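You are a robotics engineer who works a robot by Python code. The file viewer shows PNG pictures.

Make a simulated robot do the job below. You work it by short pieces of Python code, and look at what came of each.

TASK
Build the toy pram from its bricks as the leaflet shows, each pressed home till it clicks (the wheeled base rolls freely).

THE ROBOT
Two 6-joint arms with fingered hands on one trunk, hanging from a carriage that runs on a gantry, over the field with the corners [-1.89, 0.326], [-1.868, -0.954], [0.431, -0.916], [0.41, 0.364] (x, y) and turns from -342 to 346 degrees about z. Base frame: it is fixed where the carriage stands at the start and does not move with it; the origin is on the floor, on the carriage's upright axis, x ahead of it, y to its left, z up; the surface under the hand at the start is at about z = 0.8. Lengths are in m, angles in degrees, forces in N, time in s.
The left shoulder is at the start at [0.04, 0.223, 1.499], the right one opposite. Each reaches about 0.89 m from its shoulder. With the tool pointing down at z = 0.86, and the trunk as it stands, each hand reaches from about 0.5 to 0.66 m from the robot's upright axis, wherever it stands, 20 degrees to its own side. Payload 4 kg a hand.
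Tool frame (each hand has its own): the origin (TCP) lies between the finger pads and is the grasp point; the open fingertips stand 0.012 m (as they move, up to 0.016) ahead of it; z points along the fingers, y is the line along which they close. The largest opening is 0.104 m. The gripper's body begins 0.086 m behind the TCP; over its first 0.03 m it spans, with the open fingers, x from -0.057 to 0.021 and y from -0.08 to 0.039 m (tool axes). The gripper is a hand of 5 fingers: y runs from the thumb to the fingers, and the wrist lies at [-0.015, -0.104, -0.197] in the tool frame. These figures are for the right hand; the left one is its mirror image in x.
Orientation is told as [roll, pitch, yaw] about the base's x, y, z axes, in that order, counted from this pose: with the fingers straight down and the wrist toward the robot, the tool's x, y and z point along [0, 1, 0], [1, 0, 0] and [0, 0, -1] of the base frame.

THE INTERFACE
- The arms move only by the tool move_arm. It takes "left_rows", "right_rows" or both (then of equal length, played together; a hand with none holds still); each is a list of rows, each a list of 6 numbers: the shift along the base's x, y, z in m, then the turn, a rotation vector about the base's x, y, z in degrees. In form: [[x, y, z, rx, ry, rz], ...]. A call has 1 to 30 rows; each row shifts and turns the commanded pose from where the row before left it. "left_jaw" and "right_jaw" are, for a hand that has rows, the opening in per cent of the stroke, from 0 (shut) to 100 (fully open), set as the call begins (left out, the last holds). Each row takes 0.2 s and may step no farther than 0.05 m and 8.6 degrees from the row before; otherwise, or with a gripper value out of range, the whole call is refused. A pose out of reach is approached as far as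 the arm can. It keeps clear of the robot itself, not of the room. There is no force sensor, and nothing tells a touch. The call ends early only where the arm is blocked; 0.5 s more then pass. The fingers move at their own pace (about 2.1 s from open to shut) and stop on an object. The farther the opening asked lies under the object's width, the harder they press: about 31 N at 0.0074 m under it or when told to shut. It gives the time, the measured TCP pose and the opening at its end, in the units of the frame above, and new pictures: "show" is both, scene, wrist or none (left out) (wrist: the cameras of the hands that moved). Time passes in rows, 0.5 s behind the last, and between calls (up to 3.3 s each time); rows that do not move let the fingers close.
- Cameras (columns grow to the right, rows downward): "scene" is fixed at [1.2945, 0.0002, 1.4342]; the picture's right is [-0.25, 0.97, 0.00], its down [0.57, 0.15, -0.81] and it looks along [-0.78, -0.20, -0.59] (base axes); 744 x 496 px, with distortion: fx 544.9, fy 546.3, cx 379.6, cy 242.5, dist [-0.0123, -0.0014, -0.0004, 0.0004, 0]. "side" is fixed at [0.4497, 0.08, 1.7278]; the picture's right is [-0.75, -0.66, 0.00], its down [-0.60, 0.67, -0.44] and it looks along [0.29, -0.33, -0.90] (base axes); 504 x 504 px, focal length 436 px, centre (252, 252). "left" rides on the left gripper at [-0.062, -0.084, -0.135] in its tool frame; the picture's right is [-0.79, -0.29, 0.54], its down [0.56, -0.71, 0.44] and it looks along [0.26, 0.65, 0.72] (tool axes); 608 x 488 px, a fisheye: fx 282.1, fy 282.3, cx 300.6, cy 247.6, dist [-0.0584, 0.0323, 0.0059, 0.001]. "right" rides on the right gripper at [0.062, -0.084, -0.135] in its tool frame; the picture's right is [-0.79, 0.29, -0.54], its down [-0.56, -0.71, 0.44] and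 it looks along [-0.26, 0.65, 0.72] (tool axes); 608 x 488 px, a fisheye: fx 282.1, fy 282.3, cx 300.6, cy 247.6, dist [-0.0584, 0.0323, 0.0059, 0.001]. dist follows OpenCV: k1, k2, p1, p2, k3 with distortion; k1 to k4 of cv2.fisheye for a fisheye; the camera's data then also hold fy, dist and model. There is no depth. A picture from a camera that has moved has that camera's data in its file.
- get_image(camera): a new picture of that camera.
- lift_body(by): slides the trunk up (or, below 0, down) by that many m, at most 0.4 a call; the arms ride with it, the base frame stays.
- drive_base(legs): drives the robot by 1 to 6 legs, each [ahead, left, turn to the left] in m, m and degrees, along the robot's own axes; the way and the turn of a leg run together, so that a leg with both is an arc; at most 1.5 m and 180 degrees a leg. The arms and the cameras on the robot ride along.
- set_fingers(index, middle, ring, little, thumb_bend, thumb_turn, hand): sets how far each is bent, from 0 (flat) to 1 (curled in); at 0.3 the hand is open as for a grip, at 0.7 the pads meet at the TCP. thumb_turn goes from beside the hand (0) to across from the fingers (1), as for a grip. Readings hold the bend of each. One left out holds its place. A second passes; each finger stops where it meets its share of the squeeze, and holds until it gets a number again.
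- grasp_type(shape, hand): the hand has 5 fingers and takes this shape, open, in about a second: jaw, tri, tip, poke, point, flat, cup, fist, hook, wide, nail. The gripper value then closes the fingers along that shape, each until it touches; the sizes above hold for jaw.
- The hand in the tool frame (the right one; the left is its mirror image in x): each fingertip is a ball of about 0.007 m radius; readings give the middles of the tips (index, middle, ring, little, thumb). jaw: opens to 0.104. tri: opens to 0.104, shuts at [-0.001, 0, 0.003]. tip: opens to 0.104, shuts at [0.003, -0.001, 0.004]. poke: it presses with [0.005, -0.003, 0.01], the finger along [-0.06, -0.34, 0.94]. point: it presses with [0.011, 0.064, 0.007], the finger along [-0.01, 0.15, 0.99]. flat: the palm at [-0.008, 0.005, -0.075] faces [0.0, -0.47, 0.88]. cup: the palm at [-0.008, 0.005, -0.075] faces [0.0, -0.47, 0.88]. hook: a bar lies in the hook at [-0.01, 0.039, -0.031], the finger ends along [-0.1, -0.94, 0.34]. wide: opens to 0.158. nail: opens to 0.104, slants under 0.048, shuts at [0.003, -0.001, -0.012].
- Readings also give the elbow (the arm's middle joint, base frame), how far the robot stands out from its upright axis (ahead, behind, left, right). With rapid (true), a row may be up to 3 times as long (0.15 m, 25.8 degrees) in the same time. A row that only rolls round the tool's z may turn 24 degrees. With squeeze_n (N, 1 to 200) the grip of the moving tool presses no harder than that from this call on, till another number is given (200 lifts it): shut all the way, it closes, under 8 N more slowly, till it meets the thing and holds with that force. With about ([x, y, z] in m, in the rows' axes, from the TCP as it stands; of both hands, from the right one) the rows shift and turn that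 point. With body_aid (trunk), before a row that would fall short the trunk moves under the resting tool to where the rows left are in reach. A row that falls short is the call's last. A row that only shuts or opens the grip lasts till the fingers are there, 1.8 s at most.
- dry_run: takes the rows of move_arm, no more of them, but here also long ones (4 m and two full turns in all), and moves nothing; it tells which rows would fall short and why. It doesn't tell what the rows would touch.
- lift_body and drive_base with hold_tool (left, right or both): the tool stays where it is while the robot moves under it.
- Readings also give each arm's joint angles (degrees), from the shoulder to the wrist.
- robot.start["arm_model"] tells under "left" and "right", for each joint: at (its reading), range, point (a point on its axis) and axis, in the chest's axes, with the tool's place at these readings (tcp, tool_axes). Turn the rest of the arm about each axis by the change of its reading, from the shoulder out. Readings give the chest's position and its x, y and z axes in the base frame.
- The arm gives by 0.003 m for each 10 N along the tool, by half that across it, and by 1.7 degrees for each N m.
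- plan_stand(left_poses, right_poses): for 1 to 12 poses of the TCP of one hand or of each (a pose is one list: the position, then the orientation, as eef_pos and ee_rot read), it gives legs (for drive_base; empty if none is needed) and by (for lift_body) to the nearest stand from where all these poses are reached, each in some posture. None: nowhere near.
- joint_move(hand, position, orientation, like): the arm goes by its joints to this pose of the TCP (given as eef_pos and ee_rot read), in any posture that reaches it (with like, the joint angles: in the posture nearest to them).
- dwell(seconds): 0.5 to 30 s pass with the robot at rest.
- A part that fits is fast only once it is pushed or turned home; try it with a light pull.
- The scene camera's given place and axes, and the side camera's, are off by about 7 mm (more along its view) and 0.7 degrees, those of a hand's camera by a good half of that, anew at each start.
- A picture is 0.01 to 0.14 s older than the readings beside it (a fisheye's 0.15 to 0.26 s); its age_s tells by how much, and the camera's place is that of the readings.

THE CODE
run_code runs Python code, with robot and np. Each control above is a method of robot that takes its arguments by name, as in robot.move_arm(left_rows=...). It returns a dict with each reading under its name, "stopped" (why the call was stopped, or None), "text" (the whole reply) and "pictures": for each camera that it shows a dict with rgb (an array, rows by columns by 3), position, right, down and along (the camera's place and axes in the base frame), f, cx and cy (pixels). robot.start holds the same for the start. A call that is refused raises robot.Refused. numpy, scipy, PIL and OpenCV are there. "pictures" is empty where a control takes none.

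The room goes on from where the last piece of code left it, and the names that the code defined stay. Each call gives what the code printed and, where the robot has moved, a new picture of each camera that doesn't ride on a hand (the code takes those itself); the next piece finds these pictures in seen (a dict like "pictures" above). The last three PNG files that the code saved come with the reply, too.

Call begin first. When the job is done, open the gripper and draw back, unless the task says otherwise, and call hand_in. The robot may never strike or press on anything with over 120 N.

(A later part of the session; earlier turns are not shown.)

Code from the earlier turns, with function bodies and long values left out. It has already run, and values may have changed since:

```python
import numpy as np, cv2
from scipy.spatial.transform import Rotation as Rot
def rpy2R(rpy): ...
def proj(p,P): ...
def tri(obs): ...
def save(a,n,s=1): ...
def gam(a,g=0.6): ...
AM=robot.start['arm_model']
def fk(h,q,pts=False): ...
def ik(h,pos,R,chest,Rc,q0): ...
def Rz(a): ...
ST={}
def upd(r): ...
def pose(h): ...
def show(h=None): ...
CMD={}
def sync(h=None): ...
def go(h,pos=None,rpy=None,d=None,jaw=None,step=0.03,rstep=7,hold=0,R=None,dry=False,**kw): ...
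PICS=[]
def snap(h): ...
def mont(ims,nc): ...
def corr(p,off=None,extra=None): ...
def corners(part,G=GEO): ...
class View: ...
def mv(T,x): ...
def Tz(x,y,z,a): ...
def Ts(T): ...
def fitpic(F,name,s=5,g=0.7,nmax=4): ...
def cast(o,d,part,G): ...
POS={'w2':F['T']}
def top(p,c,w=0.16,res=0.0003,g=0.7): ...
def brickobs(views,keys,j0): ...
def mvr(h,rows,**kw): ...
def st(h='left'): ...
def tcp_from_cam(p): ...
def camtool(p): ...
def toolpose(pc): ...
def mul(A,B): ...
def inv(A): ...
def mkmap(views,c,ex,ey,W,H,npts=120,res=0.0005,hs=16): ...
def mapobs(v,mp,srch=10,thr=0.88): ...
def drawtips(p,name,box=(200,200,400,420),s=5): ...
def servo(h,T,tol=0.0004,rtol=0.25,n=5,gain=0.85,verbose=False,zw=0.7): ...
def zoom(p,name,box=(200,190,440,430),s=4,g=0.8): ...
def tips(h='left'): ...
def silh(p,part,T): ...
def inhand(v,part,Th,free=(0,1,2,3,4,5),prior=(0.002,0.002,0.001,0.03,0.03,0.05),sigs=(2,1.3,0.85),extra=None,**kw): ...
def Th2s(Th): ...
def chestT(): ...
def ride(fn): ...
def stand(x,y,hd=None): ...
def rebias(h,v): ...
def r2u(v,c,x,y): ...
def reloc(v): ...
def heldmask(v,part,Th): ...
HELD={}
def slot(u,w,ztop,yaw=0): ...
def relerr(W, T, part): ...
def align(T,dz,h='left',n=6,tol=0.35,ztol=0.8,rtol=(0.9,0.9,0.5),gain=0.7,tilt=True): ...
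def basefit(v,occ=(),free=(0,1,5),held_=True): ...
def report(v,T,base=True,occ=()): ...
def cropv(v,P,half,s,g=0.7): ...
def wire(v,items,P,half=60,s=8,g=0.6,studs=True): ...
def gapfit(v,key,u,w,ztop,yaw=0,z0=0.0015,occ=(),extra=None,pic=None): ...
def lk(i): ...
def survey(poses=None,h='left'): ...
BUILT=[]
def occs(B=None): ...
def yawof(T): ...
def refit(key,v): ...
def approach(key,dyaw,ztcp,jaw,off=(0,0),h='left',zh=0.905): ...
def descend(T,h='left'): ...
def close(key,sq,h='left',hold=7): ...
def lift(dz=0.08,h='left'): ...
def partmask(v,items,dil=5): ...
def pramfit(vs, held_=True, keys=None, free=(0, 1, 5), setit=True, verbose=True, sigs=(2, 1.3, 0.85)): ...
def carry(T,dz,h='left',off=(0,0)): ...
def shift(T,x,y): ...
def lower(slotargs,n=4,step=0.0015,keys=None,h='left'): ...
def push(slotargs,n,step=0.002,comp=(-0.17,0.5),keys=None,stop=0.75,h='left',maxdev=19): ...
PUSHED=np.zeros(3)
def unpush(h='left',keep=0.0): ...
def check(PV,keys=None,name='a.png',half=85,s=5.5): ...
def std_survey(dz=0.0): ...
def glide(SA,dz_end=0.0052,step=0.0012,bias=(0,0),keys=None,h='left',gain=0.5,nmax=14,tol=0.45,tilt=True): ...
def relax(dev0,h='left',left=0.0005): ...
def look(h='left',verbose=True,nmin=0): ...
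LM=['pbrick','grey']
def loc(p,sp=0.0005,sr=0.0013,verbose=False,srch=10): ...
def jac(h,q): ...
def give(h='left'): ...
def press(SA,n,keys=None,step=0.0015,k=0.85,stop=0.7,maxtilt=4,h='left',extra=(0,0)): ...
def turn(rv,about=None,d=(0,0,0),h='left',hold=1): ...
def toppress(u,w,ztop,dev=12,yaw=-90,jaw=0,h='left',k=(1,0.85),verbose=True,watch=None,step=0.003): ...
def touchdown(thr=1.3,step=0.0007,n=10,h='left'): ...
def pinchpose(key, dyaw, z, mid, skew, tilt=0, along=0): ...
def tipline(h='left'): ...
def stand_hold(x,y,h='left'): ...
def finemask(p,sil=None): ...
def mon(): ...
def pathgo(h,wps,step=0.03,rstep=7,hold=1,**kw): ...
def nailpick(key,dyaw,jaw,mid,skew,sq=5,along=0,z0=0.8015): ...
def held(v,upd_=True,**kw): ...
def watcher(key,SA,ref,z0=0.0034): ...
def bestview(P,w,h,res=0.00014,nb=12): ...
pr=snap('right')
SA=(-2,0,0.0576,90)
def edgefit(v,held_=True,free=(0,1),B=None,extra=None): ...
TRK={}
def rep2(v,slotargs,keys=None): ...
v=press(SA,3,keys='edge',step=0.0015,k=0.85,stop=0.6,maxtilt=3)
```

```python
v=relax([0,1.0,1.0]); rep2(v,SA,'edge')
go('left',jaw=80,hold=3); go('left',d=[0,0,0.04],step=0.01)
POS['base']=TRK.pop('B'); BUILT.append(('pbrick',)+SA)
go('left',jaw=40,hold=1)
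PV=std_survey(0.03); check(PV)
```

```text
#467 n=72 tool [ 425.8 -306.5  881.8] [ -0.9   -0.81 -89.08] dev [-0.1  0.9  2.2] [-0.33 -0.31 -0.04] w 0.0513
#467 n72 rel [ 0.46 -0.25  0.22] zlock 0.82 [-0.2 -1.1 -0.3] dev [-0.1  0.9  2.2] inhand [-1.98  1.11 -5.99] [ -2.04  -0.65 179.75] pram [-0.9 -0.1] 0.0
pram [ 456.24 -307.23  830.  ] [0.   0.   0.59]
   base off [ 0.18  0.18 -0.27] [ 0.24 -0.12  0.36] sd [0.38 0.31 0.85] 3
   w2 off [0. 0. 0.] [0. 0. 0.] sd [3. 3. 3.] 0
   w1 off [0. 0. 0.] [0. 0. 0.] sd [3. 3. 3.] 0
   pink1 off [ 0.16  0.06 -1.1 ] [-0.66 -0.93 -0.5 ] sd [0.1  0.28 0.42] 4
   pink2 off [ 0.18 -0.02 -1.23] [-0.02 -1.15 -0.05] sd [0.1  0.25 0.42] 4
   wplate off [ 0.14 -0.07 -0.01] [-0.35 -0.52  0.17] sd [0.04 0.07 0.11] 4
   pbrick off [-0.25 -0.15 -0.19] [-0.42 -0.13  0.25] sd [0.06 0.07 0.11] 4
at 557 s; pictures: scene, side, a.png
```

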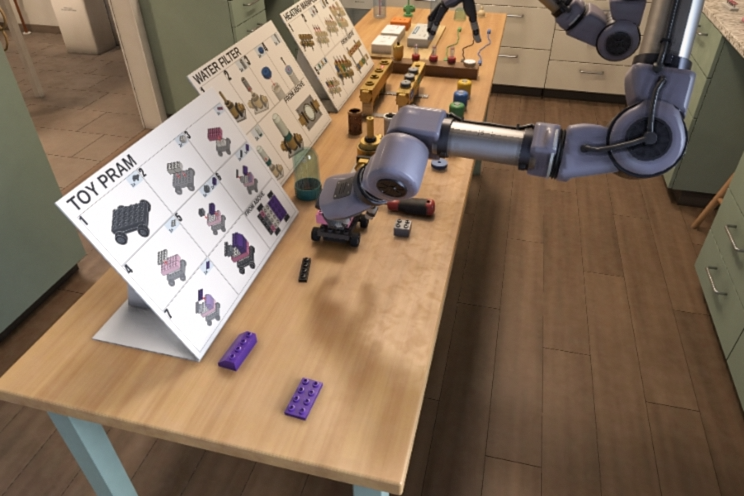

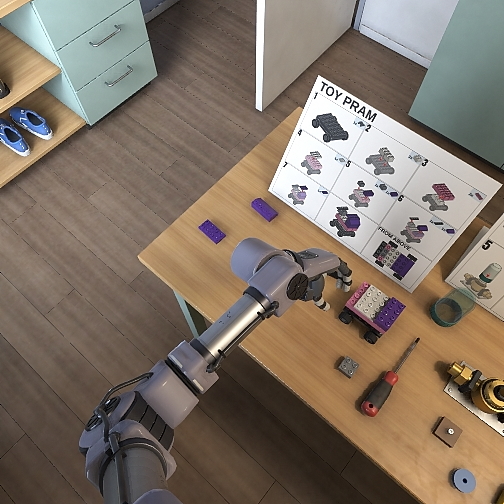

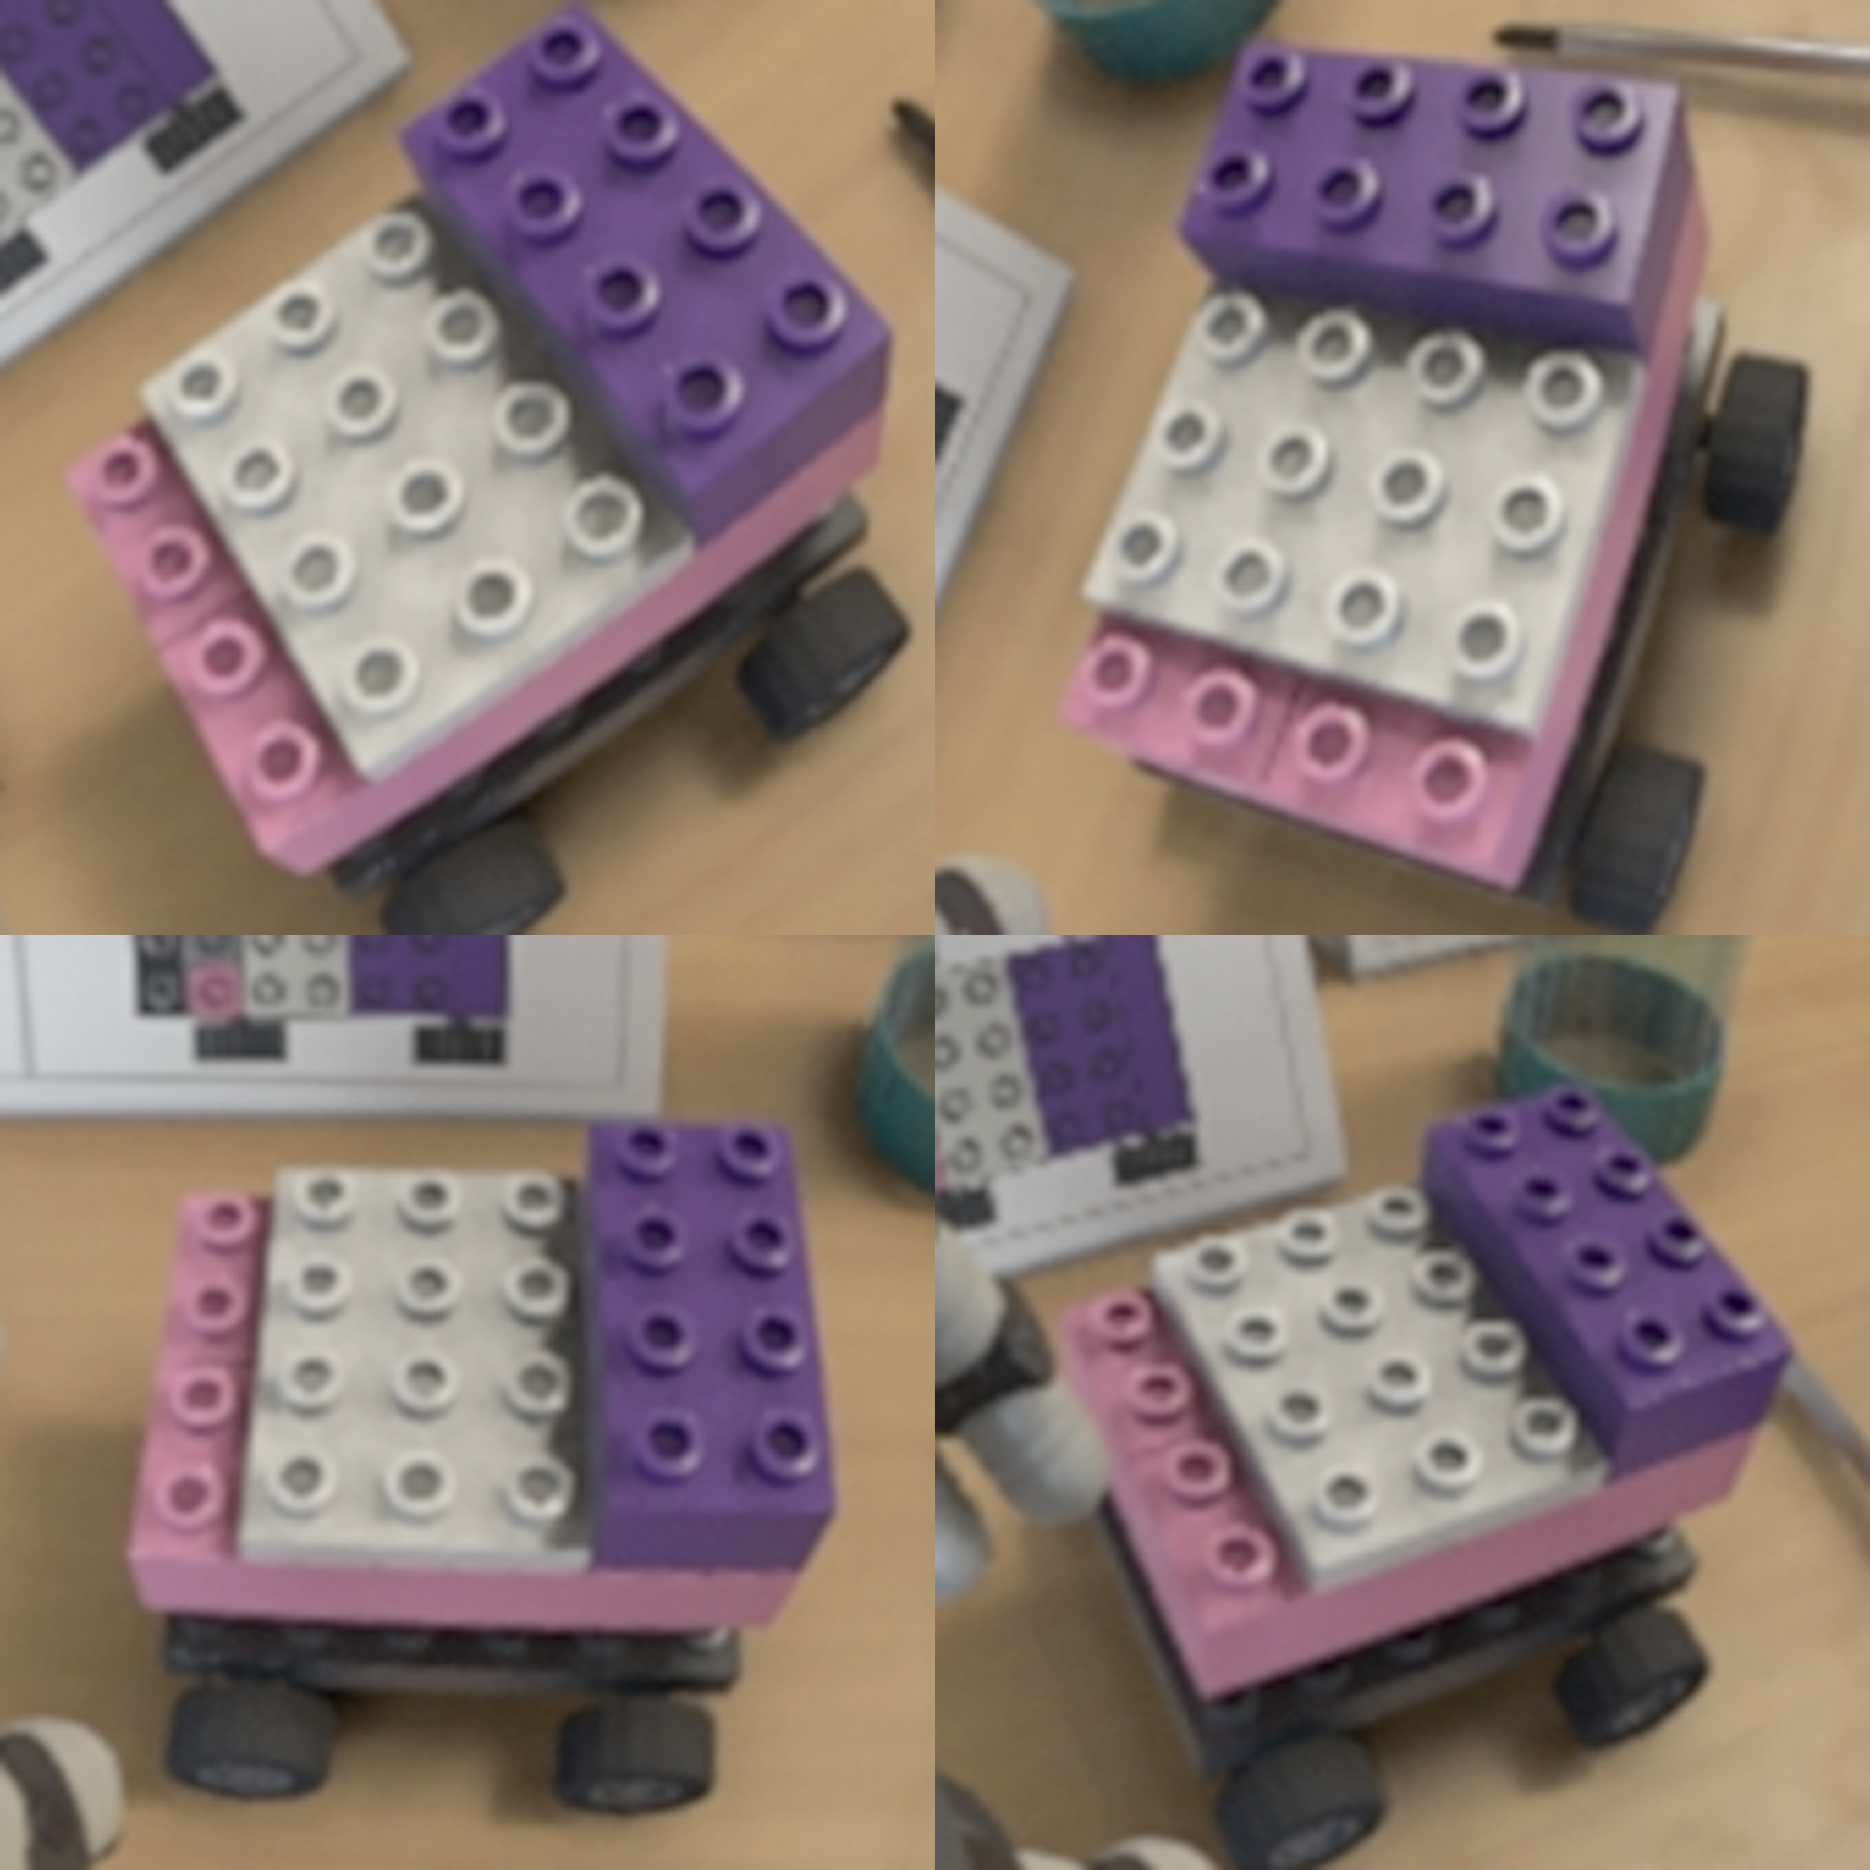

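```python
print(AM['right']['range'], ST['right_joint angles'])
import itertools,time
def sol(h,p,rpy,ch,hd,q0=None):
    Rc=Rz(hd); q0=q0 if q0 is not None else ([5,0,0,90,0,-60,0])
    q,e,m=ik(h,p,rpy2R(rpy),np.array(ch),Rc,q0); return q,e,m
t0=time.time(); res=[]
for hd in (-90,-75,-60,-45):
  for cx in np.arange(0.05,0.42,0.04):
    for cy in (0.10,0.16,0.22,0.28):
        ch=[cx,cy,1.42]
        ql,el,ml=sol('left',[0.505,-0.307,0.888],[0,0,-89],ch,hd)
        if el>1e-3 or ql[1]<-11 or ml<8: continue
        for rpy in ([0,-15,0],[0,-30,0],[0,-15,-20],[0,-30,-30],[0,-15,20]):
            qr,er,mr=sol('right',[0.424,-0.307,0.90],rpy,ch,hd)
            if er<1e-3: res.append((min(ql[1],qr[1]),hd,round(cx,2),cy,rpy,ql.round().tolist(),qr.round().tolist(),round(mr)))
res.sort(key=lambda r:-r[0]); print(time.time()-t0,len(res))
for r in res[:25]: print(round(r[0],1),r[1:])
```

```text
[[-66.0, 170.0], [-23.0, 147.0], [0.0, 0.0], [2.0, 144.0], [-164.0, 164.0], [-115.0, 115.0], [-172.0, 172.0]] [-7.5, 7.3, 0.0, 133.4, 5.5, -88.7, 4.6]
27.758863925933838 20
-11.6 (-60, np.float64(0.05), 0.22, [0, -30, 0], [46.0, -8.0, 0.0, 31.0, 13.0, -43.0, -32.0], [48.0, -12.0, 0.0, 20.0, 70.0, -45.0, -97.0], 11)
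-15.6 (-60, np.float64(0.09), 0.16, [0, -30, 0], [26.0, -11.0, 0.0, 65.0, 8.0, -58.0, -29.0], [21.0, -16.0, 0.0, 65.0, 49.0, -55.0, -77.0], 7)
-16.2 (-75, np.float64(0.17), 0.22, [0, -30, 0], [20.0, -7.0, 0.0, 73.0, 2.0, -57.0, -14.0], [37.0, -16.0, 0.0, 38.0, 58.0, -59.0, -92.0], 7)
-16.6 (-60, np.float64(0.09), 0.16, [0, -15, 20], [26.0, -11.0, 0.0, 65.0, 8.0, -58.0, -29.0], [36.0, -17.0, 0.0, 47.0, 38.0, -70.0, -81.0], 6)
-16.8 (-60, np.float64(0.05), 0.22, [0, -15, 0], [46.0, -8.0, 0.0, 31.0, 13.0, -43.0, -32.0], [49.0, -17.0, 0.0, 23.0, 40.0, -44.0, -73.0], 6)
-17.7 (-90, np.float64(0.29), 0.22, [0, -30, 0], [7.0, -9.0, 0.0, 88.0, -9.0, -58.0, 1.0], [42.0, -18.0, 0.0, 29.0, 58.0, -69.0, -101.0], 5)
-17.9 (-60, np.float64(0.05), 0.16, [0, -30, 0], [30.0, -6.0, 0.0, 59.0, 13.0, -57.0, -31.0], [27.0, -18.0, 0.0, 55.0, 50.0, -50.0, -80.0], 5)
-20.8 (-75, np.float64(0.17), 0.28, [0, -30, -30], [32.0, -8.0, 0.0, 53.0, 1.0, -49.0, -12.0], [29.0, -21.0, 0.0, 49.0, 44.0, -33.0, -71.0], 2)
-21.1 (-75, np.float64(0.17), 0.16, [0, -30, 0], [10.0, -6.0, 0.0, 87.0, 3.0, -61.0, -16.0], [21.0, -21.0, 0.0, 62.0, 47.0, -65.0, -85.0], 2)
-21.2 (-60, np.float64(0.09), 0.16, [0, -15, 0], [26.0, -11.0, 0.0, 65.0, 8.0, -58.0, -29.0], [24.0, -21.0, 0.0, 64.0, 26.0, -60.0, -64.0], 2)
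-21.6 (-75, np.float64(0.17), 0.28, [0, -15, -20], [32.0, -8.0, 0.0, 53.0, 1.0, -49.0, -12.0], [42.0, -22.0, 0.0, 34.0, 29.0, -42.0, -62.0], 1)
-21.7 (-60, np.float64(0.09), 0.1, [0, -30, 0], [16.0, -8.0, 0.0, 80.0, 10.0, -64.0, -31.0], [11.0, -22.0, 0.0, 76.0, 42.0, -57.0, -76.0], 1)
-21.7 (-90, np.float64(0.29), 0.16, [0, -30, 0], [-3.0, -10.0, 0.0, 99.0, -10.0, -60.0, -1.0], [21.0, -22.0, 0.0, 61.0, 47.0, -78.0, -91.0], 1)
-21.8 (-75, np.float64(0.17), 0.22, [0, -15, 0], [20.0, -7.0, 0.0, 73.0, 2.0, -57.0, -14.0], [38.0, -22.0, 0.0, 41.0, 34.0, -60.0, -77.0], 1)
-21.8 (-90, np.float64(0.29), 0.28, [0, -30, -30], [17.0, -7.0, 0.0, 74.0, -9.0, -55.0, 4.0], [29.0, -22.0, 0.0, 49.0, 48.0, -46.0, -81.0], 1)
-22.5 (-60, np.float64(0.09), 0.1, [0, -15, 20], [16.0, -8.0, 0.0, 80.0, 10.0, -64.0, -31.0], [25.0, -23.0, 0.0, 63.0, 30.0, -74.0, -78.0], 0)
-22.5 (-75, np.float64(0.13), 0.28, [0, -30, -30], [35.0, -3.0, 0.0, 50.0, 7.0, -48.0, -16.0], [38.0, -23.0, 0.0, 34.0, 51.0, -25.0, -78.0], 0)
-22.8 (-60, np.float64(0.05), 0.22, [0, -15, -20], [46.0, -8.0, 0.0, 31.0, 13.0, -43.0, -32.0], [34.0, -23.0, 0.0, 45.0, 14.0, -36.0, -43.0], 0)
-22.9 (-75, np.float64(0.09), 0.16, [0, -30, 0], [14.0, 5.0, 0.0, 82.0, 15.0, -60.0, -17.0], [54.0, -23.0, 0.0, 2.0, 73.0, -43.0, -112.0], 0)
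-23.0 (-60, np.float64(0.05), 0.16, [0, -15, 0], [30.0, -6.0, 0.0, 59.0, 13.0, -57.0, -31.0], [31.0, -23.0, 0.0, 52.0, 25.0, -53.0, -64.0], 0)
at 557 s; pictures: none, as the robot has not moved
```

```python
def wpts(h,q,ch,hd): return (fk(h,q,True)[2]@Rz(hd).T+np.array(ch))
t0=time.time(); res=[]; tipP=np.array([0.011,0.064,0.007])
for hd in (-90,-78,-66):
  for cy in (0.12,0.18):
    # chest x that gives the left q2 of about -10
    xs=np.arange(0.0,0.42,0.01); lo,hi=0.0,0.42
    for it in range(7):
        cx=(lo+hi)/2; ql,el,ml=sol('left',[0.505,-0.307,0.888],[0,0,-89],[cx,cy,1.42],hd)
        if ql[1]<-10.5: hi=cx
        else: lo=cx
    ch=[lo,cy,1.42]; ql,el,ml=sol('left',[0.505,-0.307,0.888],[0,0,-89],ch,hd)
    for pit in (-10,-20,-30):
      for yaw in (10,0,-15,-30):
        R=rpy2R([0,pit,yaw]); p=np.array([0.424,-0.307,0.893])-R@tipP
        qr,er,mr=sol('right',p,[0,pit,yaw],ch,hd,[20,-10,0,60,45,-60,-80])
        if er<1e-3 and el<1e-3: res.append((qr[1],hd,round(lo,3),cy,pit,yaw,ql.round().tolist(),qr.round().tolist(),wpts('right',qr,ch,hd)[5:].round(2).tolist()))
res.sort(key=lambda r:-r[0]); print(time.time()-t0,len(res))
for r in res[:32]: print(round(r[0],1),*r[1:])
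```

```text
4.418288946151733 45
-6.5 -66 0.131 0.18 -30 10 [22.0, -10.0, 0.0, 70.0, 4.0, -58.0, -23.0] [33.0, -6.0, 0.0, 42.0, 65.0, -67.0, -97.0] [[0.18, -0.38, 0.99], [0.23, -0.37, 0.96]]
-8.7 -66 0.131 0.18 -30 0 [22.0, -10.0, 0.0, 70.0, 4.0, -58.0, -23.0] [21.0, -9.0, 0.0, 61.0, 60.0, -61.0, -86.0] [[0.18, -0.33, 0.99], [0.23, -0.33, 0.96]]
-9.1 -78 0.217 0.18 -30 10 [9.0, -10.0, 0.0, 87.0, -3.0, -60.0, -12.0] [39.0, -9.0, 0.0, 31.0, 64.0, -73.0, -105.0] [[0.18, -0.38, 0.99], [0.23, -0.37, 0.96]]
-9.8 -66 0.141 0.12 -30 10 [11.0, -10.0, 0.0, 86.0, 5.0, -63.0, -25.0] [18.0, -10.0, 0.0, 66.0, 58.0, -71.0, -89.0] [[0.18, -0.38, 0.99], [0.23, -0.37, 0.96]]
-10.4 -66 0.131 0.18 -20 10 [22.0, -10.0, 0.0, 70.0, 4.0, -58.0, -23.0] [30.0, -10.0, 0.0, 54.0, 48.0, -70.0, -84.0] [[0.2, -0.37, 1.03], [0.25, -0.36, 1.0]]
-10.7 -78 0.217 0.18 -30 0 [9.0, -10.0, 0.0, 87.0, -3.0, -60.0, -12.0] [23.0, -11.0, 0.0, 57.0, 59.0, -70.0, -92.0] [[0.18, -0.33, 0.99], [0.23, -0.33, 0.96]]
-12.4 -66 0.141 0.12 -30 0 [11.0, -10.0, 0.0, 86.0, 5.0, -63.0, -25.0] [9.0, -12.0, 0.0, 76.0, 54.0, -64.0, -83.0] [[0.18, -0.33, 0.99], [0.23, -0.33, 0.96]]
-12.5 -78 0.217 0.12 -30 10 [-0.0, -10.0, 0.0, 98.0, -2.0, -62.0, -14.0] [20.0, -13.0, 0.0, 61.0, 56.0, -80.0, -94.0] [[0.18, -0.38, 0.99], [0.23, -0.37, 0.96]]
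-12.9 -66 0.131 0.18 -20 0 [22.0, -10.0, 0.0, 70.0, 4.0, -58.0, -23.0] [21.0, -13.0, 0.0, 67.0, 42.0, -65.0, -75.0] [[0.2, -0.33, 1.03], [0.24, -0.33, 1.0]]
-12.9 -90 0.292 0.18 -30 0 [0.0, -10.0, 0.0, 96.0, -10.0, -59.0, -0.0] [30.0, -13.0, 0.0, 45.0, 58.0, -76.0, -100.0] [[0.18, -0.33, 0.99], [0.23, -0.33, 0.96]]
-13.2 -78 0.217 0.18 -20 10 [9.0, -10.0, 0.0, 87.0, -3.0, -60.0, -12.0] [32.0, -13.0, 0.0, 50.0, 46.0, -77.0, -91.0] [[0.2, -0.37, 1.03], [0.25, -0.36, 1.0]]
-14.2 -66 0.131 0.18 -30 -15 [22.0, -10.0, 0.0, 70.0, 4.0, -58.0, -23.0] [10.0, -14.0, 0.0, 75.0, 49.0, -49.0, -76.0] [[0.18, -0.27, 0.99], [0.23, -0.28, 0.96]]
-14.3 -78 0.217 0.12 -30 0 [-0.0, -10.0, 0.0, 98.0, -2.0, -62.0, -14.0] [11.0, -14.0, 0.0, 74.0, 53.0, -73.0, -88.0] [[0.18, -0.33, 0.99], [0.23, -0.33, 0.96]]
-14.3 -66 0.141 0.12 -20 10 [11.0, -10.0, 0.0, 86.0, 5.0, -63.0, -25.0] [17.0, -14.0, 0.0, 72.0, 42.0, -75.0, -80.0] [[0.2, -0.37, 1.03], [0.25, -0.36, 1.0]]
-14.6 -66 0.131 0.18 -10 10 [22.0, -10.0, 0.0, 70.0, 4.0, -58.0, -23.0] [30.0, -15.0, 0.0, 58.0, 32.0, -73.0, -76.0] [[0.23, -0.37, 1.06], [0.27, -0.36, 1.03]]
-14.9 -78 0.217 0.18 -30 -15 [9.0, -10.0, 0.0, 87.0, -3.0, -60.0, -12.0] [10.0, -15.0, 0.0, 74.0, 51.0, -60.0, -82.0] [[0.18, -0.27, 0.99], [0.23, -0.28, 0.96]]
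-15.1 -78 0.217 0.18 -20 0 [9.0, -10.0, 0.0, 87.0, -3.0, -60.0, -12.0] [22.0, -15.0, 0.0, 65.0, 42.0, -73.0, -82.0] [[0.2, -0.33, 1.03], [0.24, -0.33, 1.0]]
-15.5 -90 0.282 0.12 -30 10 [-9.0, -10.0, 0.0, 106.0, -9.0, -60.0, -2.0] [26.0, -15.0, 0.0, 50.0, 53.0, -85.0, -101.0] [[0.18, -0.38, 0.99], [0.23, -0.37, 0.96]]
-15.9 -90 0.292 0.18 -30 -15 [0.0, -10.0, 0.0, 96.0, -10.0, -59.0, -0.0] [14.0, -16.0, 0.0, 69.0, 52.0, -68.0, -88.0] [[0.18, -0.27, 0.99], [0.23, -0.28, 0.96]]
-15.9 -90 0.292 0.18 -20 10 [0.0, -10.0, 0.0, 96.0, -10.0, -59.0, -0.0] [40.0, -16.0, 0.0, 33.0, 46.0, -79.0, -101.0] [[0.2, -0.37, 1.03], [0.25, -0.36, 1.0]]
-16.5 -90 0.282 0.12 -30 0 [-9.0, -10.0, 0.0, 106.0, -9.0, -60.0, -2.0] [16.0, -17.0, 0.0, 66.0, 52.0, -81.0, -94.0] [[0.18, -0.33, 0.99], [0.23, -0.33, 0.96]]
-17.2 -66 0.131 0.18 -10 0 [22.0, -10.0, 0.0, 70.0, 4.0, -58.0, -23.0] [22.0, -17.0, 0.0, 68.0, 27.0, -70.0, -67.0] [[0.22, -0.33, 1.06], [0.26, -0.33, 1.03]]
-17.2 -78 0.217 0.12 -20 10 [-0.0, -10.0, 0.0, 98.0, -2.0, -62.0, -14.0] [18.0, -17.0, 0.0, 69.0, 41.0, -82.0, -87.0] [[0.2, -0.37, 1.03], [0.25, -0.36, 1.0]]
-17.3 -66 0.141 0.12 -20 0 [11.0, -10.0, 0.0, 86.0, 5.0, -63.0, -25.0] [10.0, -17.0, 0.0, 81.0, 37.0, -68.0, -74.0] [[0.2, -0.33, 1.03], [0.24, -0.33, 1.0]]
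-17.3 -90 0.292 0.18 -20 0 [0.0, -10.0, 0.0, 96.0, -10.0, -59.0, -0.0] [26.0, -17.0, 0.0, 56.0, 42.0, -79.0, -90.0] [[0.2, -0.33, 1.03], [0.24, -0.33, 1.0]]
-17.7 -78 0.217 0.18 -10 10 [9.0, -10.0, 0.0, 87.0, -3.0, -60.0, -12.0] [30.0, -18.0, 0.0, 56.0, 31.0, -80.0, -84.0] [[0.23, -0.37, 1.06], [0.27, -0.36, 1.03]]
-18.6 -66 0.141 0.12 -30 -15 [11.0, -10.0, 0.0, 86.0, 5.0, -63.0, -25.0] [-1.0, -19.0, 0.0, 86.0, 45.0, -51.0, -77.0] [[0.18, -0.27, 0.99], [0.23, -0.28, 0.96]]
-18.7 -66 0.131 0.18 -20 -15 [22.0, -10.0, 0.0, 70.0, 4.0, -58.0, -23.0] [11.0, -19.0, 0.0, 78.0, 30.0, -55.0, -64.0] [[0.2, -0.27, 1.03], [0.24, -0.28, 1.0]]
-19.0 -78 0.217 0.12 -30 -15 [-0.0, -10.0, 0.0, 98.0, -2.0, -62.0, -14.0] [-0.0, -19.0, 0.0, 86.0, 47.0, -62.0, -82.0] [[0.18, -0.27, 0.99], [0.23, -0.28, 0.96]]
-19.3 -66 0.141 0.12 -10 10 [11.0, -10.0, 0.0, 86.0, 5.0, -63.0, -25.0] [18.0, -19.0, 0.0, 75.0, 26.0, -79.0, -74.0] [[0.23, -0.37, 1.06], [0.27, -0.36, 1.03]]
-19.4 -78 0.217 0.12 -20 0 [-0.0, -10.0, 0.0, 98.0, -2.0, -62.0, -14.0] [10.0, -19.0, 0.0, 79.0, 37.0, -77.0, -81.0] [[0.2, -0.33, 1.03], [0.24, -0.33, 1.0]]
-19.7 -78 0.217 0.18 -20 -15 [9.0, -10.0, 0.0, 87.0, -3.0, -60.0, -12.0] [11.0, -20.0, 0.0, 78.0, 34.0, -64.0, -72.0] [[0.2, -0.27, 1.03], [0.24, -0.28, 1.0]]
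at 557 s; pictures: none, as the robot has not moved
```

```python
X,r=tri([(corr(PICS[421]),(868/1.6,217/1.6)),(pr,(168/1.2,160/1.2))]); print('valve top',X,r)
X,r=tri([(corr(PICS[421]),(675/1.6,208/1.6)),(pr,(148/1.2,88/1.2))]); print('cup top',X,r)
LM[:]=[]
go('left',[0.52,-0.22,0.94],[0,0,-90],jaw=48)
T=approach('grey',-90,0.8185,48,off=(-0.003,0)); v=look(); refit('grey',v); tips(); zoom(v,'a.png')
```

```text
valve top [ 0.17845187 -0.32702403  0.93368473] [array([3.1, 9.3]), array([ 4.9, -8.8])]
cup top [ 0.32150329 -0.42271472  0.90690269] [array([0.1, 0.3]), array([ 0.1, -0.2])]
#472 n=30 tool [ 418.4 -185.8  905. ] [  0.41  -0.16 -88.19] dev [-0.1  1.6 -0. ] [-0.14 -0.42 -0.73] w 0.049
#473 n=94 tool [ 418.  -186.9  854.5] [  0.02   0.44 -87.16] dev [-0.5  0.4  1. ] [ 0.44 -0.    0.3 ] w 0.049
refit grey [ 421.07 -186.89  816.7 ] [0.   0.   2.81] shift [-0.39  0.36  0.  ]
servo 2 left over [-0.3   1.22  0.17] [ 0.18  0.18 -0.04] dev [0.1 0.4 0.2] n 92
#477 n=92 tool [ 418.4 -188.2  838.3] [  0.17  -0.19 -87.15] dev [0.1 0.5 0.2] [-0.09  0.02  0.49] w 0.049
refit grey [ 420.96 -186.96  816.7 ] [0.   0.   2.83] shift [-0.11 -0.06  0.  ]
left tips [[-8.1, 32.7, 3.9], [9.8, 31.9, 4.1], [-0.2, -33.0, 3.0]] w 0.049 bend [0.51, 0.51, 0.95, 0.96, 0.53, 1.0]
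at 562 s; pictures: scene, side, a.png
```

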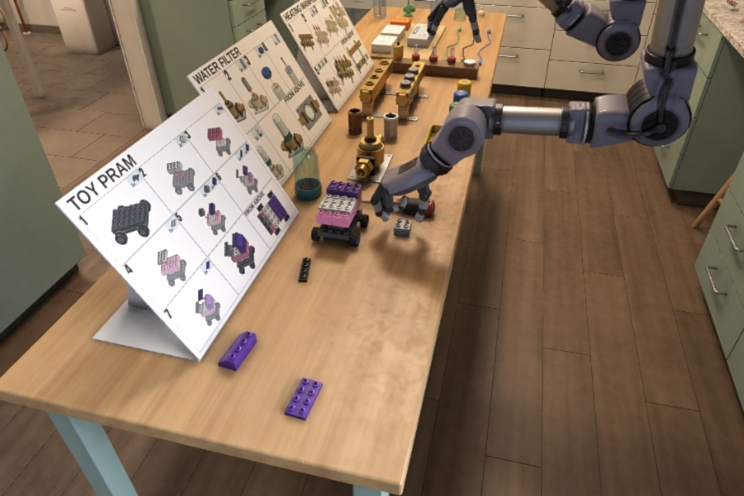

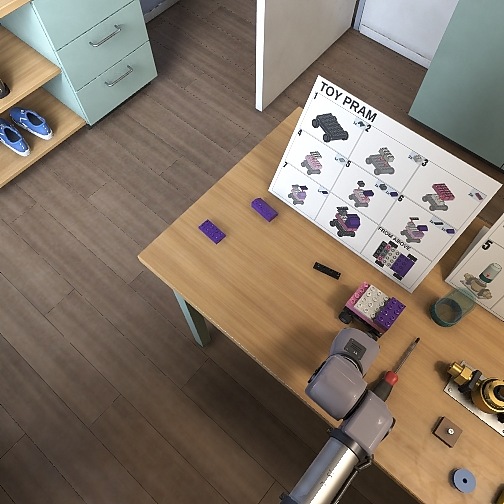

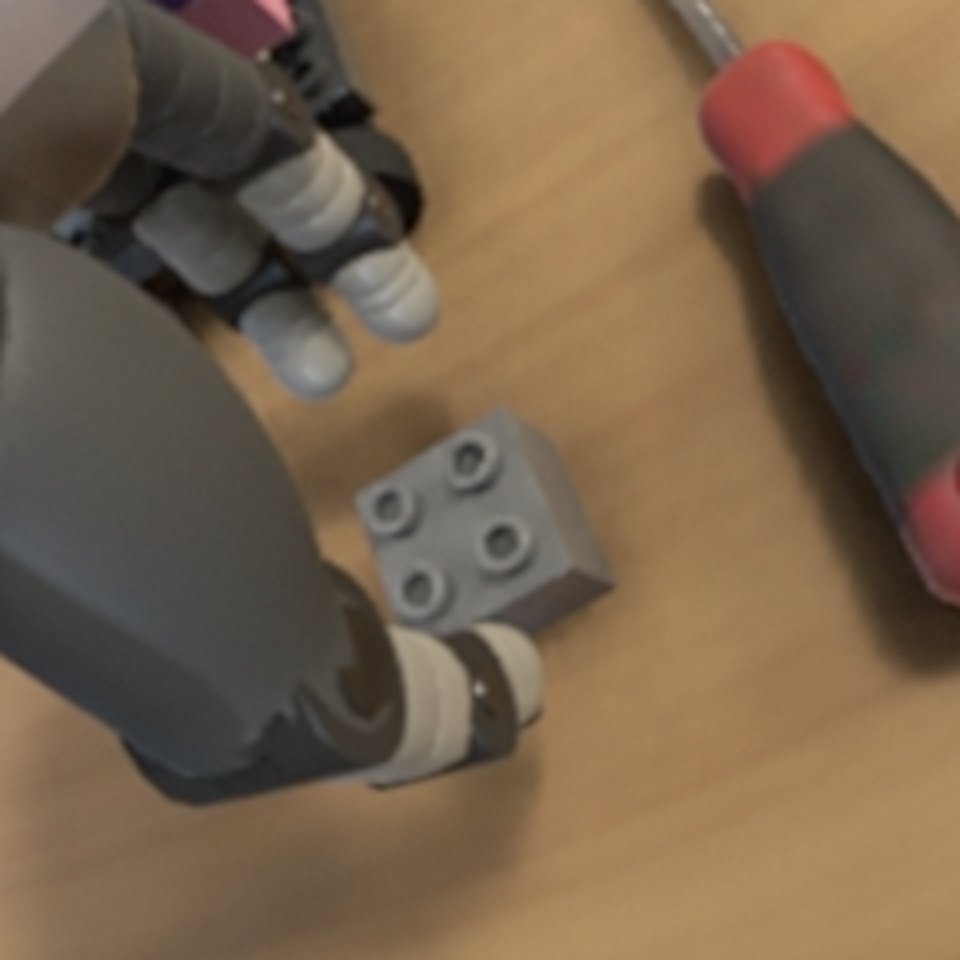

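```python
R=rpy2R([0,0,yawof(POS['grey'])-90]); c=POS['grey'][0]+R@np.array([-0.003,0,0]); T=(np.array([c[0],c[1],0.8183]),R)
v=descend(T); v=close('grey',25); a=zoom(v,None,s=3)
v=lift(0.125); b=zoom(v,None,s=3); save(np.hstack([a,b]),'a.png')
save(mont([cropv(corr(PICS[421]),np.array([0.175,-0.31,0.88]),70,6),cropv(pr,np.array([0.175,-0.31,0.88]),70,6)],2),'b.png')
print(proj(corr(PICS[421]),[0.175,-0.31,0.88]),proj(pr,[0.175,-0.31,0.88]))
```

```text
servo 2 left over [-0.27 -0.37  0.06] [-0.28  0.07 -0.01] dev [0.3 1.4 1.1] n 82
#482 n=83 tool [ 418.1 -187.6  818.5] [ -0.14  -0.06 -87.13] dev [0.1 0.6 1.4] [0.09 0.12 0.53] w 0.0237
left tips [[-6.6, 18.9, 4.4], [9.8, 19.7, 4.1], [0.0, -20.9, 2.8]] w 0.0237 bend [0.61, 0.61, 1.0, 1.0, 0.59, 1.0]
before [ 2.94 -0.46  1.84] [ 0.06 -0.14 89.96]
after [3.43 0.57 2.31] [-0.08 -0.75 90.94]
#483 n=94 tool [ 417.2 -188.6  838.2] [ -0.17  -0.06 -87.16] dev [-0.8 -0.5  1.1] [0.09 0.15 0.5 ] w 0.0237
lifted [3.41 0.57 2.3 ] [-0.36 -0.82 91.01]
[[540.52752821 185.19507619]] [[132.50499666 161.47995047]]
at 570 s; pictures: scene, side, a.png, b.png
```

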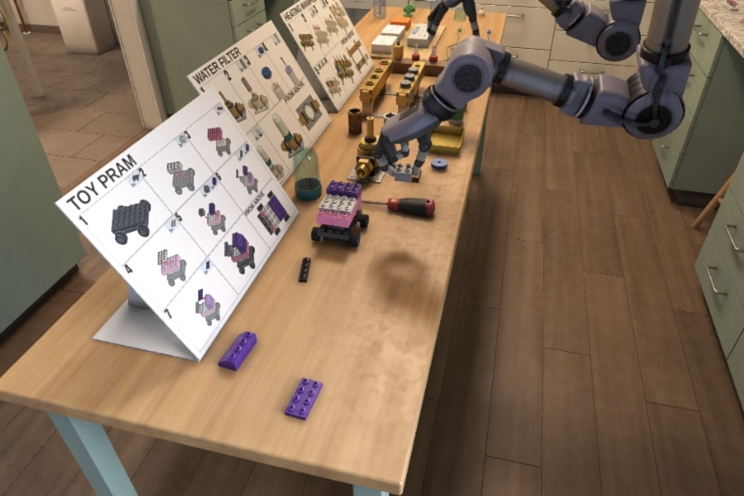

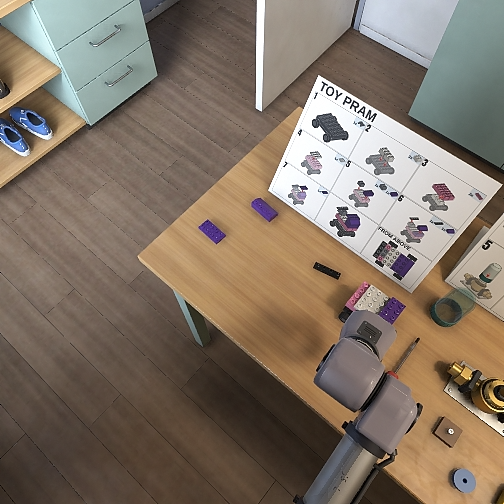

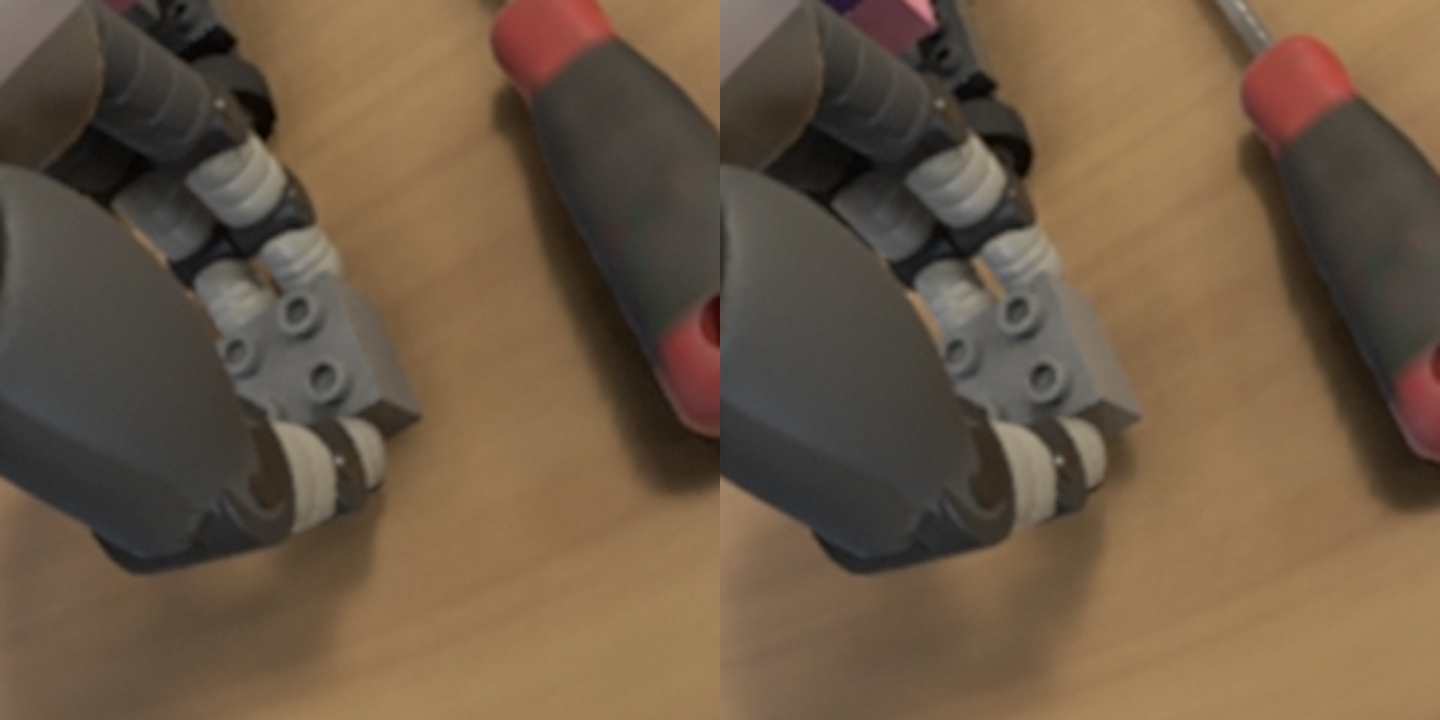

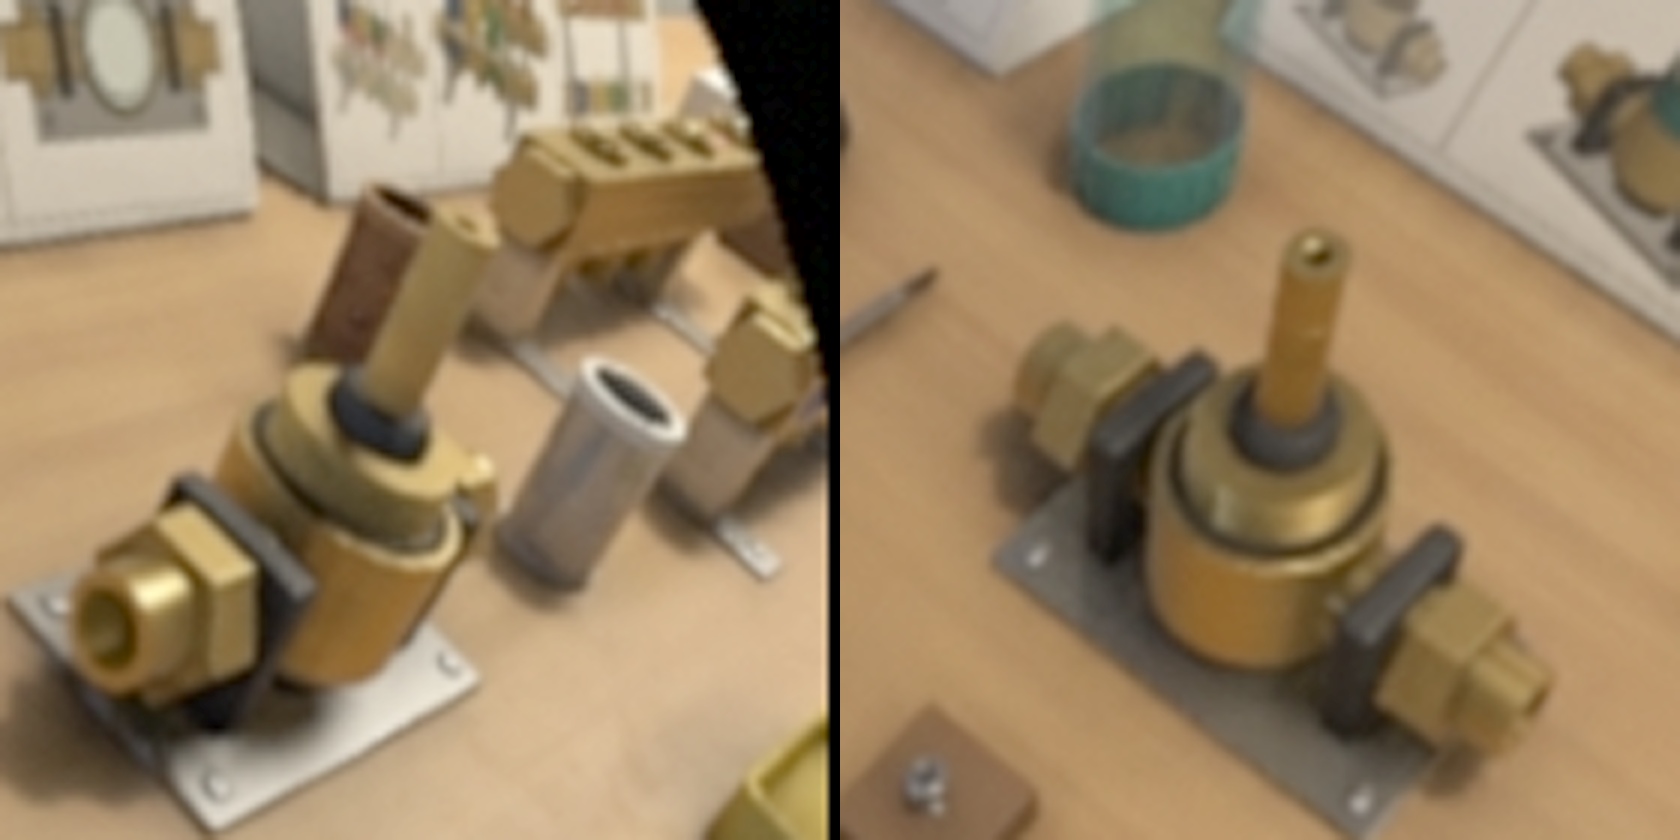

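```python
X,r=tri([(corr(PICS[421]),(548.8,152.7)),(pr,(141.8,133.5))]); print('valve top',X,r)
go('left',d=[0.02,0,0.02]); sync('right')
stand(0.125,0.19,-65)
show(); print(CMD)
upd(robot.grasp_type(shape='point',hand='right')); print(ST['right_fingertips'],ST['right_bend'])
sync('right')
tipP=np.array([0.011,0.064,0.007])
for pit,yaw in((-20,0),(-25,0),(-20,10)):
    R=rpy2R([0,pit,yaw]); p=np.array([0.424,-0.307,0.893])-R@tipP
    q,e,m=sol('right',p,[0,pit,yaw],ST['chest position'],ST['robot x, y, heading'][2],[20,-10,0,60,45,-60,-80]); print(pit,yaw,p.round(3),q.round(),e,wpts('right',q,ST['chest position'],ST['robot x, y, heading'][2])[3:].round(3).tolist())
    d=p-CMD['right'][0]; rv=Rot.from_matrix(R@CMD['right'][1].T).as_rotvec(degrees=True)
    print(robot.dry_run(right_rows=[list(map(float,np.r_[d+[0,0,0.08],rv])),[0,0,-0.08,0,0,0]])['text'])
```

```text
valve top [ 0.1746837  -0.31944907  0.92594443] [array([0.1, 0.3]), array([ 0.2, -0.3])]
chest [0.1259, 0.1894, 1.4194] [0.1255, 0.1893, -64.8]
left [0.5258, -0.072, 0.9638] [-0.2, 0.0, -61.4] w 0.0224 tri q [-10.7, -6.9, 0.0, 122.1, -6.8, -74.1, -0.3]
right [0.0358, -0.2974, 1.0372] [-0.1, 0.0, -64.4] w 0.1036 jaw q [-7.5, 7.3, 0.0, 133.4, 5.5, -88.7, 4.6]
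chest [0.1259, 0.1894, 1.4194] [0.1255, 0.1893, -64.8] t 572.7
{'left': (array([ 0.52658399, -0.07101361,  0.96402043]), array([[ 0.88170169,  0.47180659,  0.00082482],
       [ 0.47180704, -0.88169797, -0.002607  ],
       [-0.00050276,  0.00268775, -0.99999626]])), 'right': (array([ 0.03590763, -0.29619565,  1.0398    ]), array([[ 0.90179657,  0.43215792,  0.00157393],
       [ 0.43215726, -0.90179794,  0.00075426],
       [ 0.00174533,  0.        , -0.99999848]]))}
[[0.0125, 0.0653, -0.0012], [-0.0106, -0.007, -0.0558], [-0.0256, -0.0095, -0.058], [-0.0421, -0.0126, -0.0607], [0.0198, 0.0342, -0.0282]] [0.27, 0.98, 0.98, 0.96, 0.95, 0.83]
-20 0 [ 0.361 -0.318  0.878] [ 22. -12.   0.  65.  43. -64. -74.] 1.6574573691932522e-09 [[0.07, -0.052, 1.119], [0.124, -0.134, 1.085], [0.196, -0.333, 1.027], [0.242, -0.333, 0.997]]
right hand would fall short: row 1, 2 (row 1: the arm would meet the robot's body; short by 0.127 m and 26.0 degrees; another posture of the arm reaches the last pose; with body_aid the robot looks for a place from which the rows are in reach)
right fingertips at the last pose, as now bent (base frame): [[0.421, -0.305, 0.901], [0.335, -0.327, 0.928], [0.331, -0.343, 0.93], [0.328, -0.359, 0.932], [0.383, -0.297, 0.916]]
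-25 0 [ 0.363 -0.318  0.872] [ 22. -10.   0.  63.  52. -62. -80.] 7.166310615137596e-13 [[0.059, -0.058, 1.116], [0.111, -0.14, 1.078], [0.185, -0.333, 1.007], [0.233, -0.333, 0.981]]
right hand would fall short: row 1 (row 1: the arm would meet the robot's body; short by 0.065 m and 14.0 degrees; another posture of the arm reaches the last pose; with body_aid the robot looks for a place from which the rows are in reach)
right fingertips at the last pose, as now bent (base frame): [[0.421, -0.305, 0.901], [0.333, -0.327, 0.92], [0.328, -0.343, 0.922], [0.325, -0.359, 0.924], [0.381, -0.297, 0.913]]
-20 10 [ 0.364 -0.329  0.878] [ 31.  -9.   0.  52.  49. -69. -84.] 1.4323695932249791e-11 [[0.077, -0.102, 1.145], [0.129, -0.181, 1.104], [0.204, -0.372, 1.027], [0.249, -0.364, 0.997]]
every row is in reach
right fingertips at the last pose, as now bent (base frame): [[0.421, -0.306, 0.901], [0.34, -0.342, 0.928], [0.339, -0.359, 0.93], [0.339, -0.375, 0.932], [0.382, -0.304, 0.916]]
at 574 s; pictures: scene, side
```

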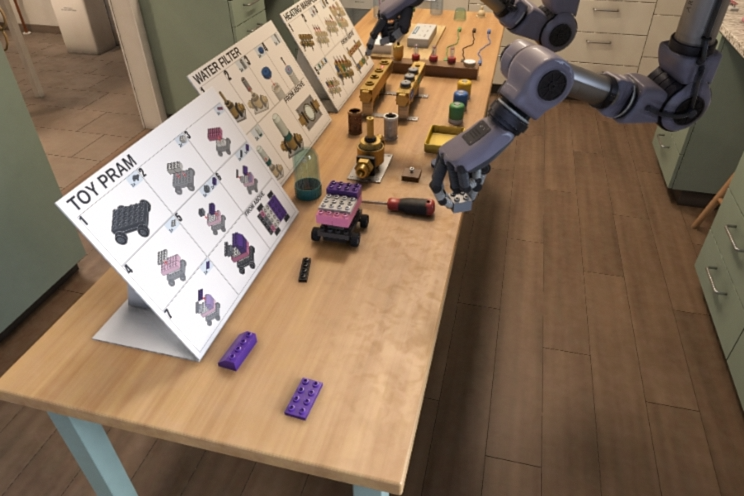

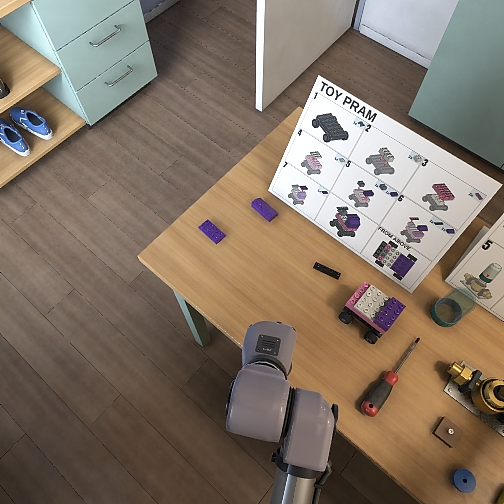

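```python
RR=rpy2R([0,-20,10]); tipc=np.array([0.012,0.065,0.0])
def rtip(): p,R=pose('right'); return p+R@np.array(ST['right_fingertips'][0])
def rgoal(u,w,ztop,dz): return slot(u,w,ztop)[0]+[0,0,0.007+dz]-RR@tipc
g=rgoal(-1.9,0,0.0576,0.07); print(g)
go('right',[0.22,-0.31,1.02],[0,-10,-20],dry=True)
go('right',[0.22,-0.31,1.02],[0,-10,-20]); go('right',g,R=RR,hold=1); show('right'); print(rtip())
SA=(3,0,0.0576,0)
go('left',[0.54,-0.2,0.95],[0,0,-80]); v=carry(slot(*SA),0.03,off=(0.02,0)); held(v); print(Th2s(HELD['Th'])); show('left')
r=snap('right'); save(np.hstack([gam(v['rgb'],0.8),gam(r['rgb'],0.8)]),'a.png',1.4)
```

```text
[ 0.36777646 -0.32996177  0.94236869]
every row is in reach
right fingertips at the last pose, as now bent (base frame): [[0.283, -0.32, 1.032], [0.2, -0.313, 1.073], [0.192, -0.327, 1.077], [0.184, -0.341, 1.079], [0.253, -0.3, 1.054]]
right [0.3671, -0.3308, 0.9416] [0.0, -19.9, 10.3] w 0.096 point q [28.4, -10.9, 0.0, 67.9, 44.5, -78.1, -73.9]
chest [0.1259, 0.1896, 1.4194] [0.1255, 0.1893, -64.8] t 578.1
[ 0.42370274 -0.30852027  0.96330813]
#484 n=78 tool [ 520.6 -306.3  920.9] [ -1.11   0.48 -89.59] dev [-0.3 -0.3  1. ] [0.13 0.29 0.83] w 0.0225
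[3.15 0.45 1.89] [ 0.55  0.12 91.99]
left [0.5196, -0.3037, 0.9201] [-0.9, 0.5, -89.7] w 0.0225 tri q [25.5, -9.4, 0.0, 71.4, 6.7, -63.6, -24.2]
chest [0.1258, 0.1897, 1.4194] [0.1255, 0.1894, -64.8] t 581.6
at 582 s; pictures: scene, side, a.png
```

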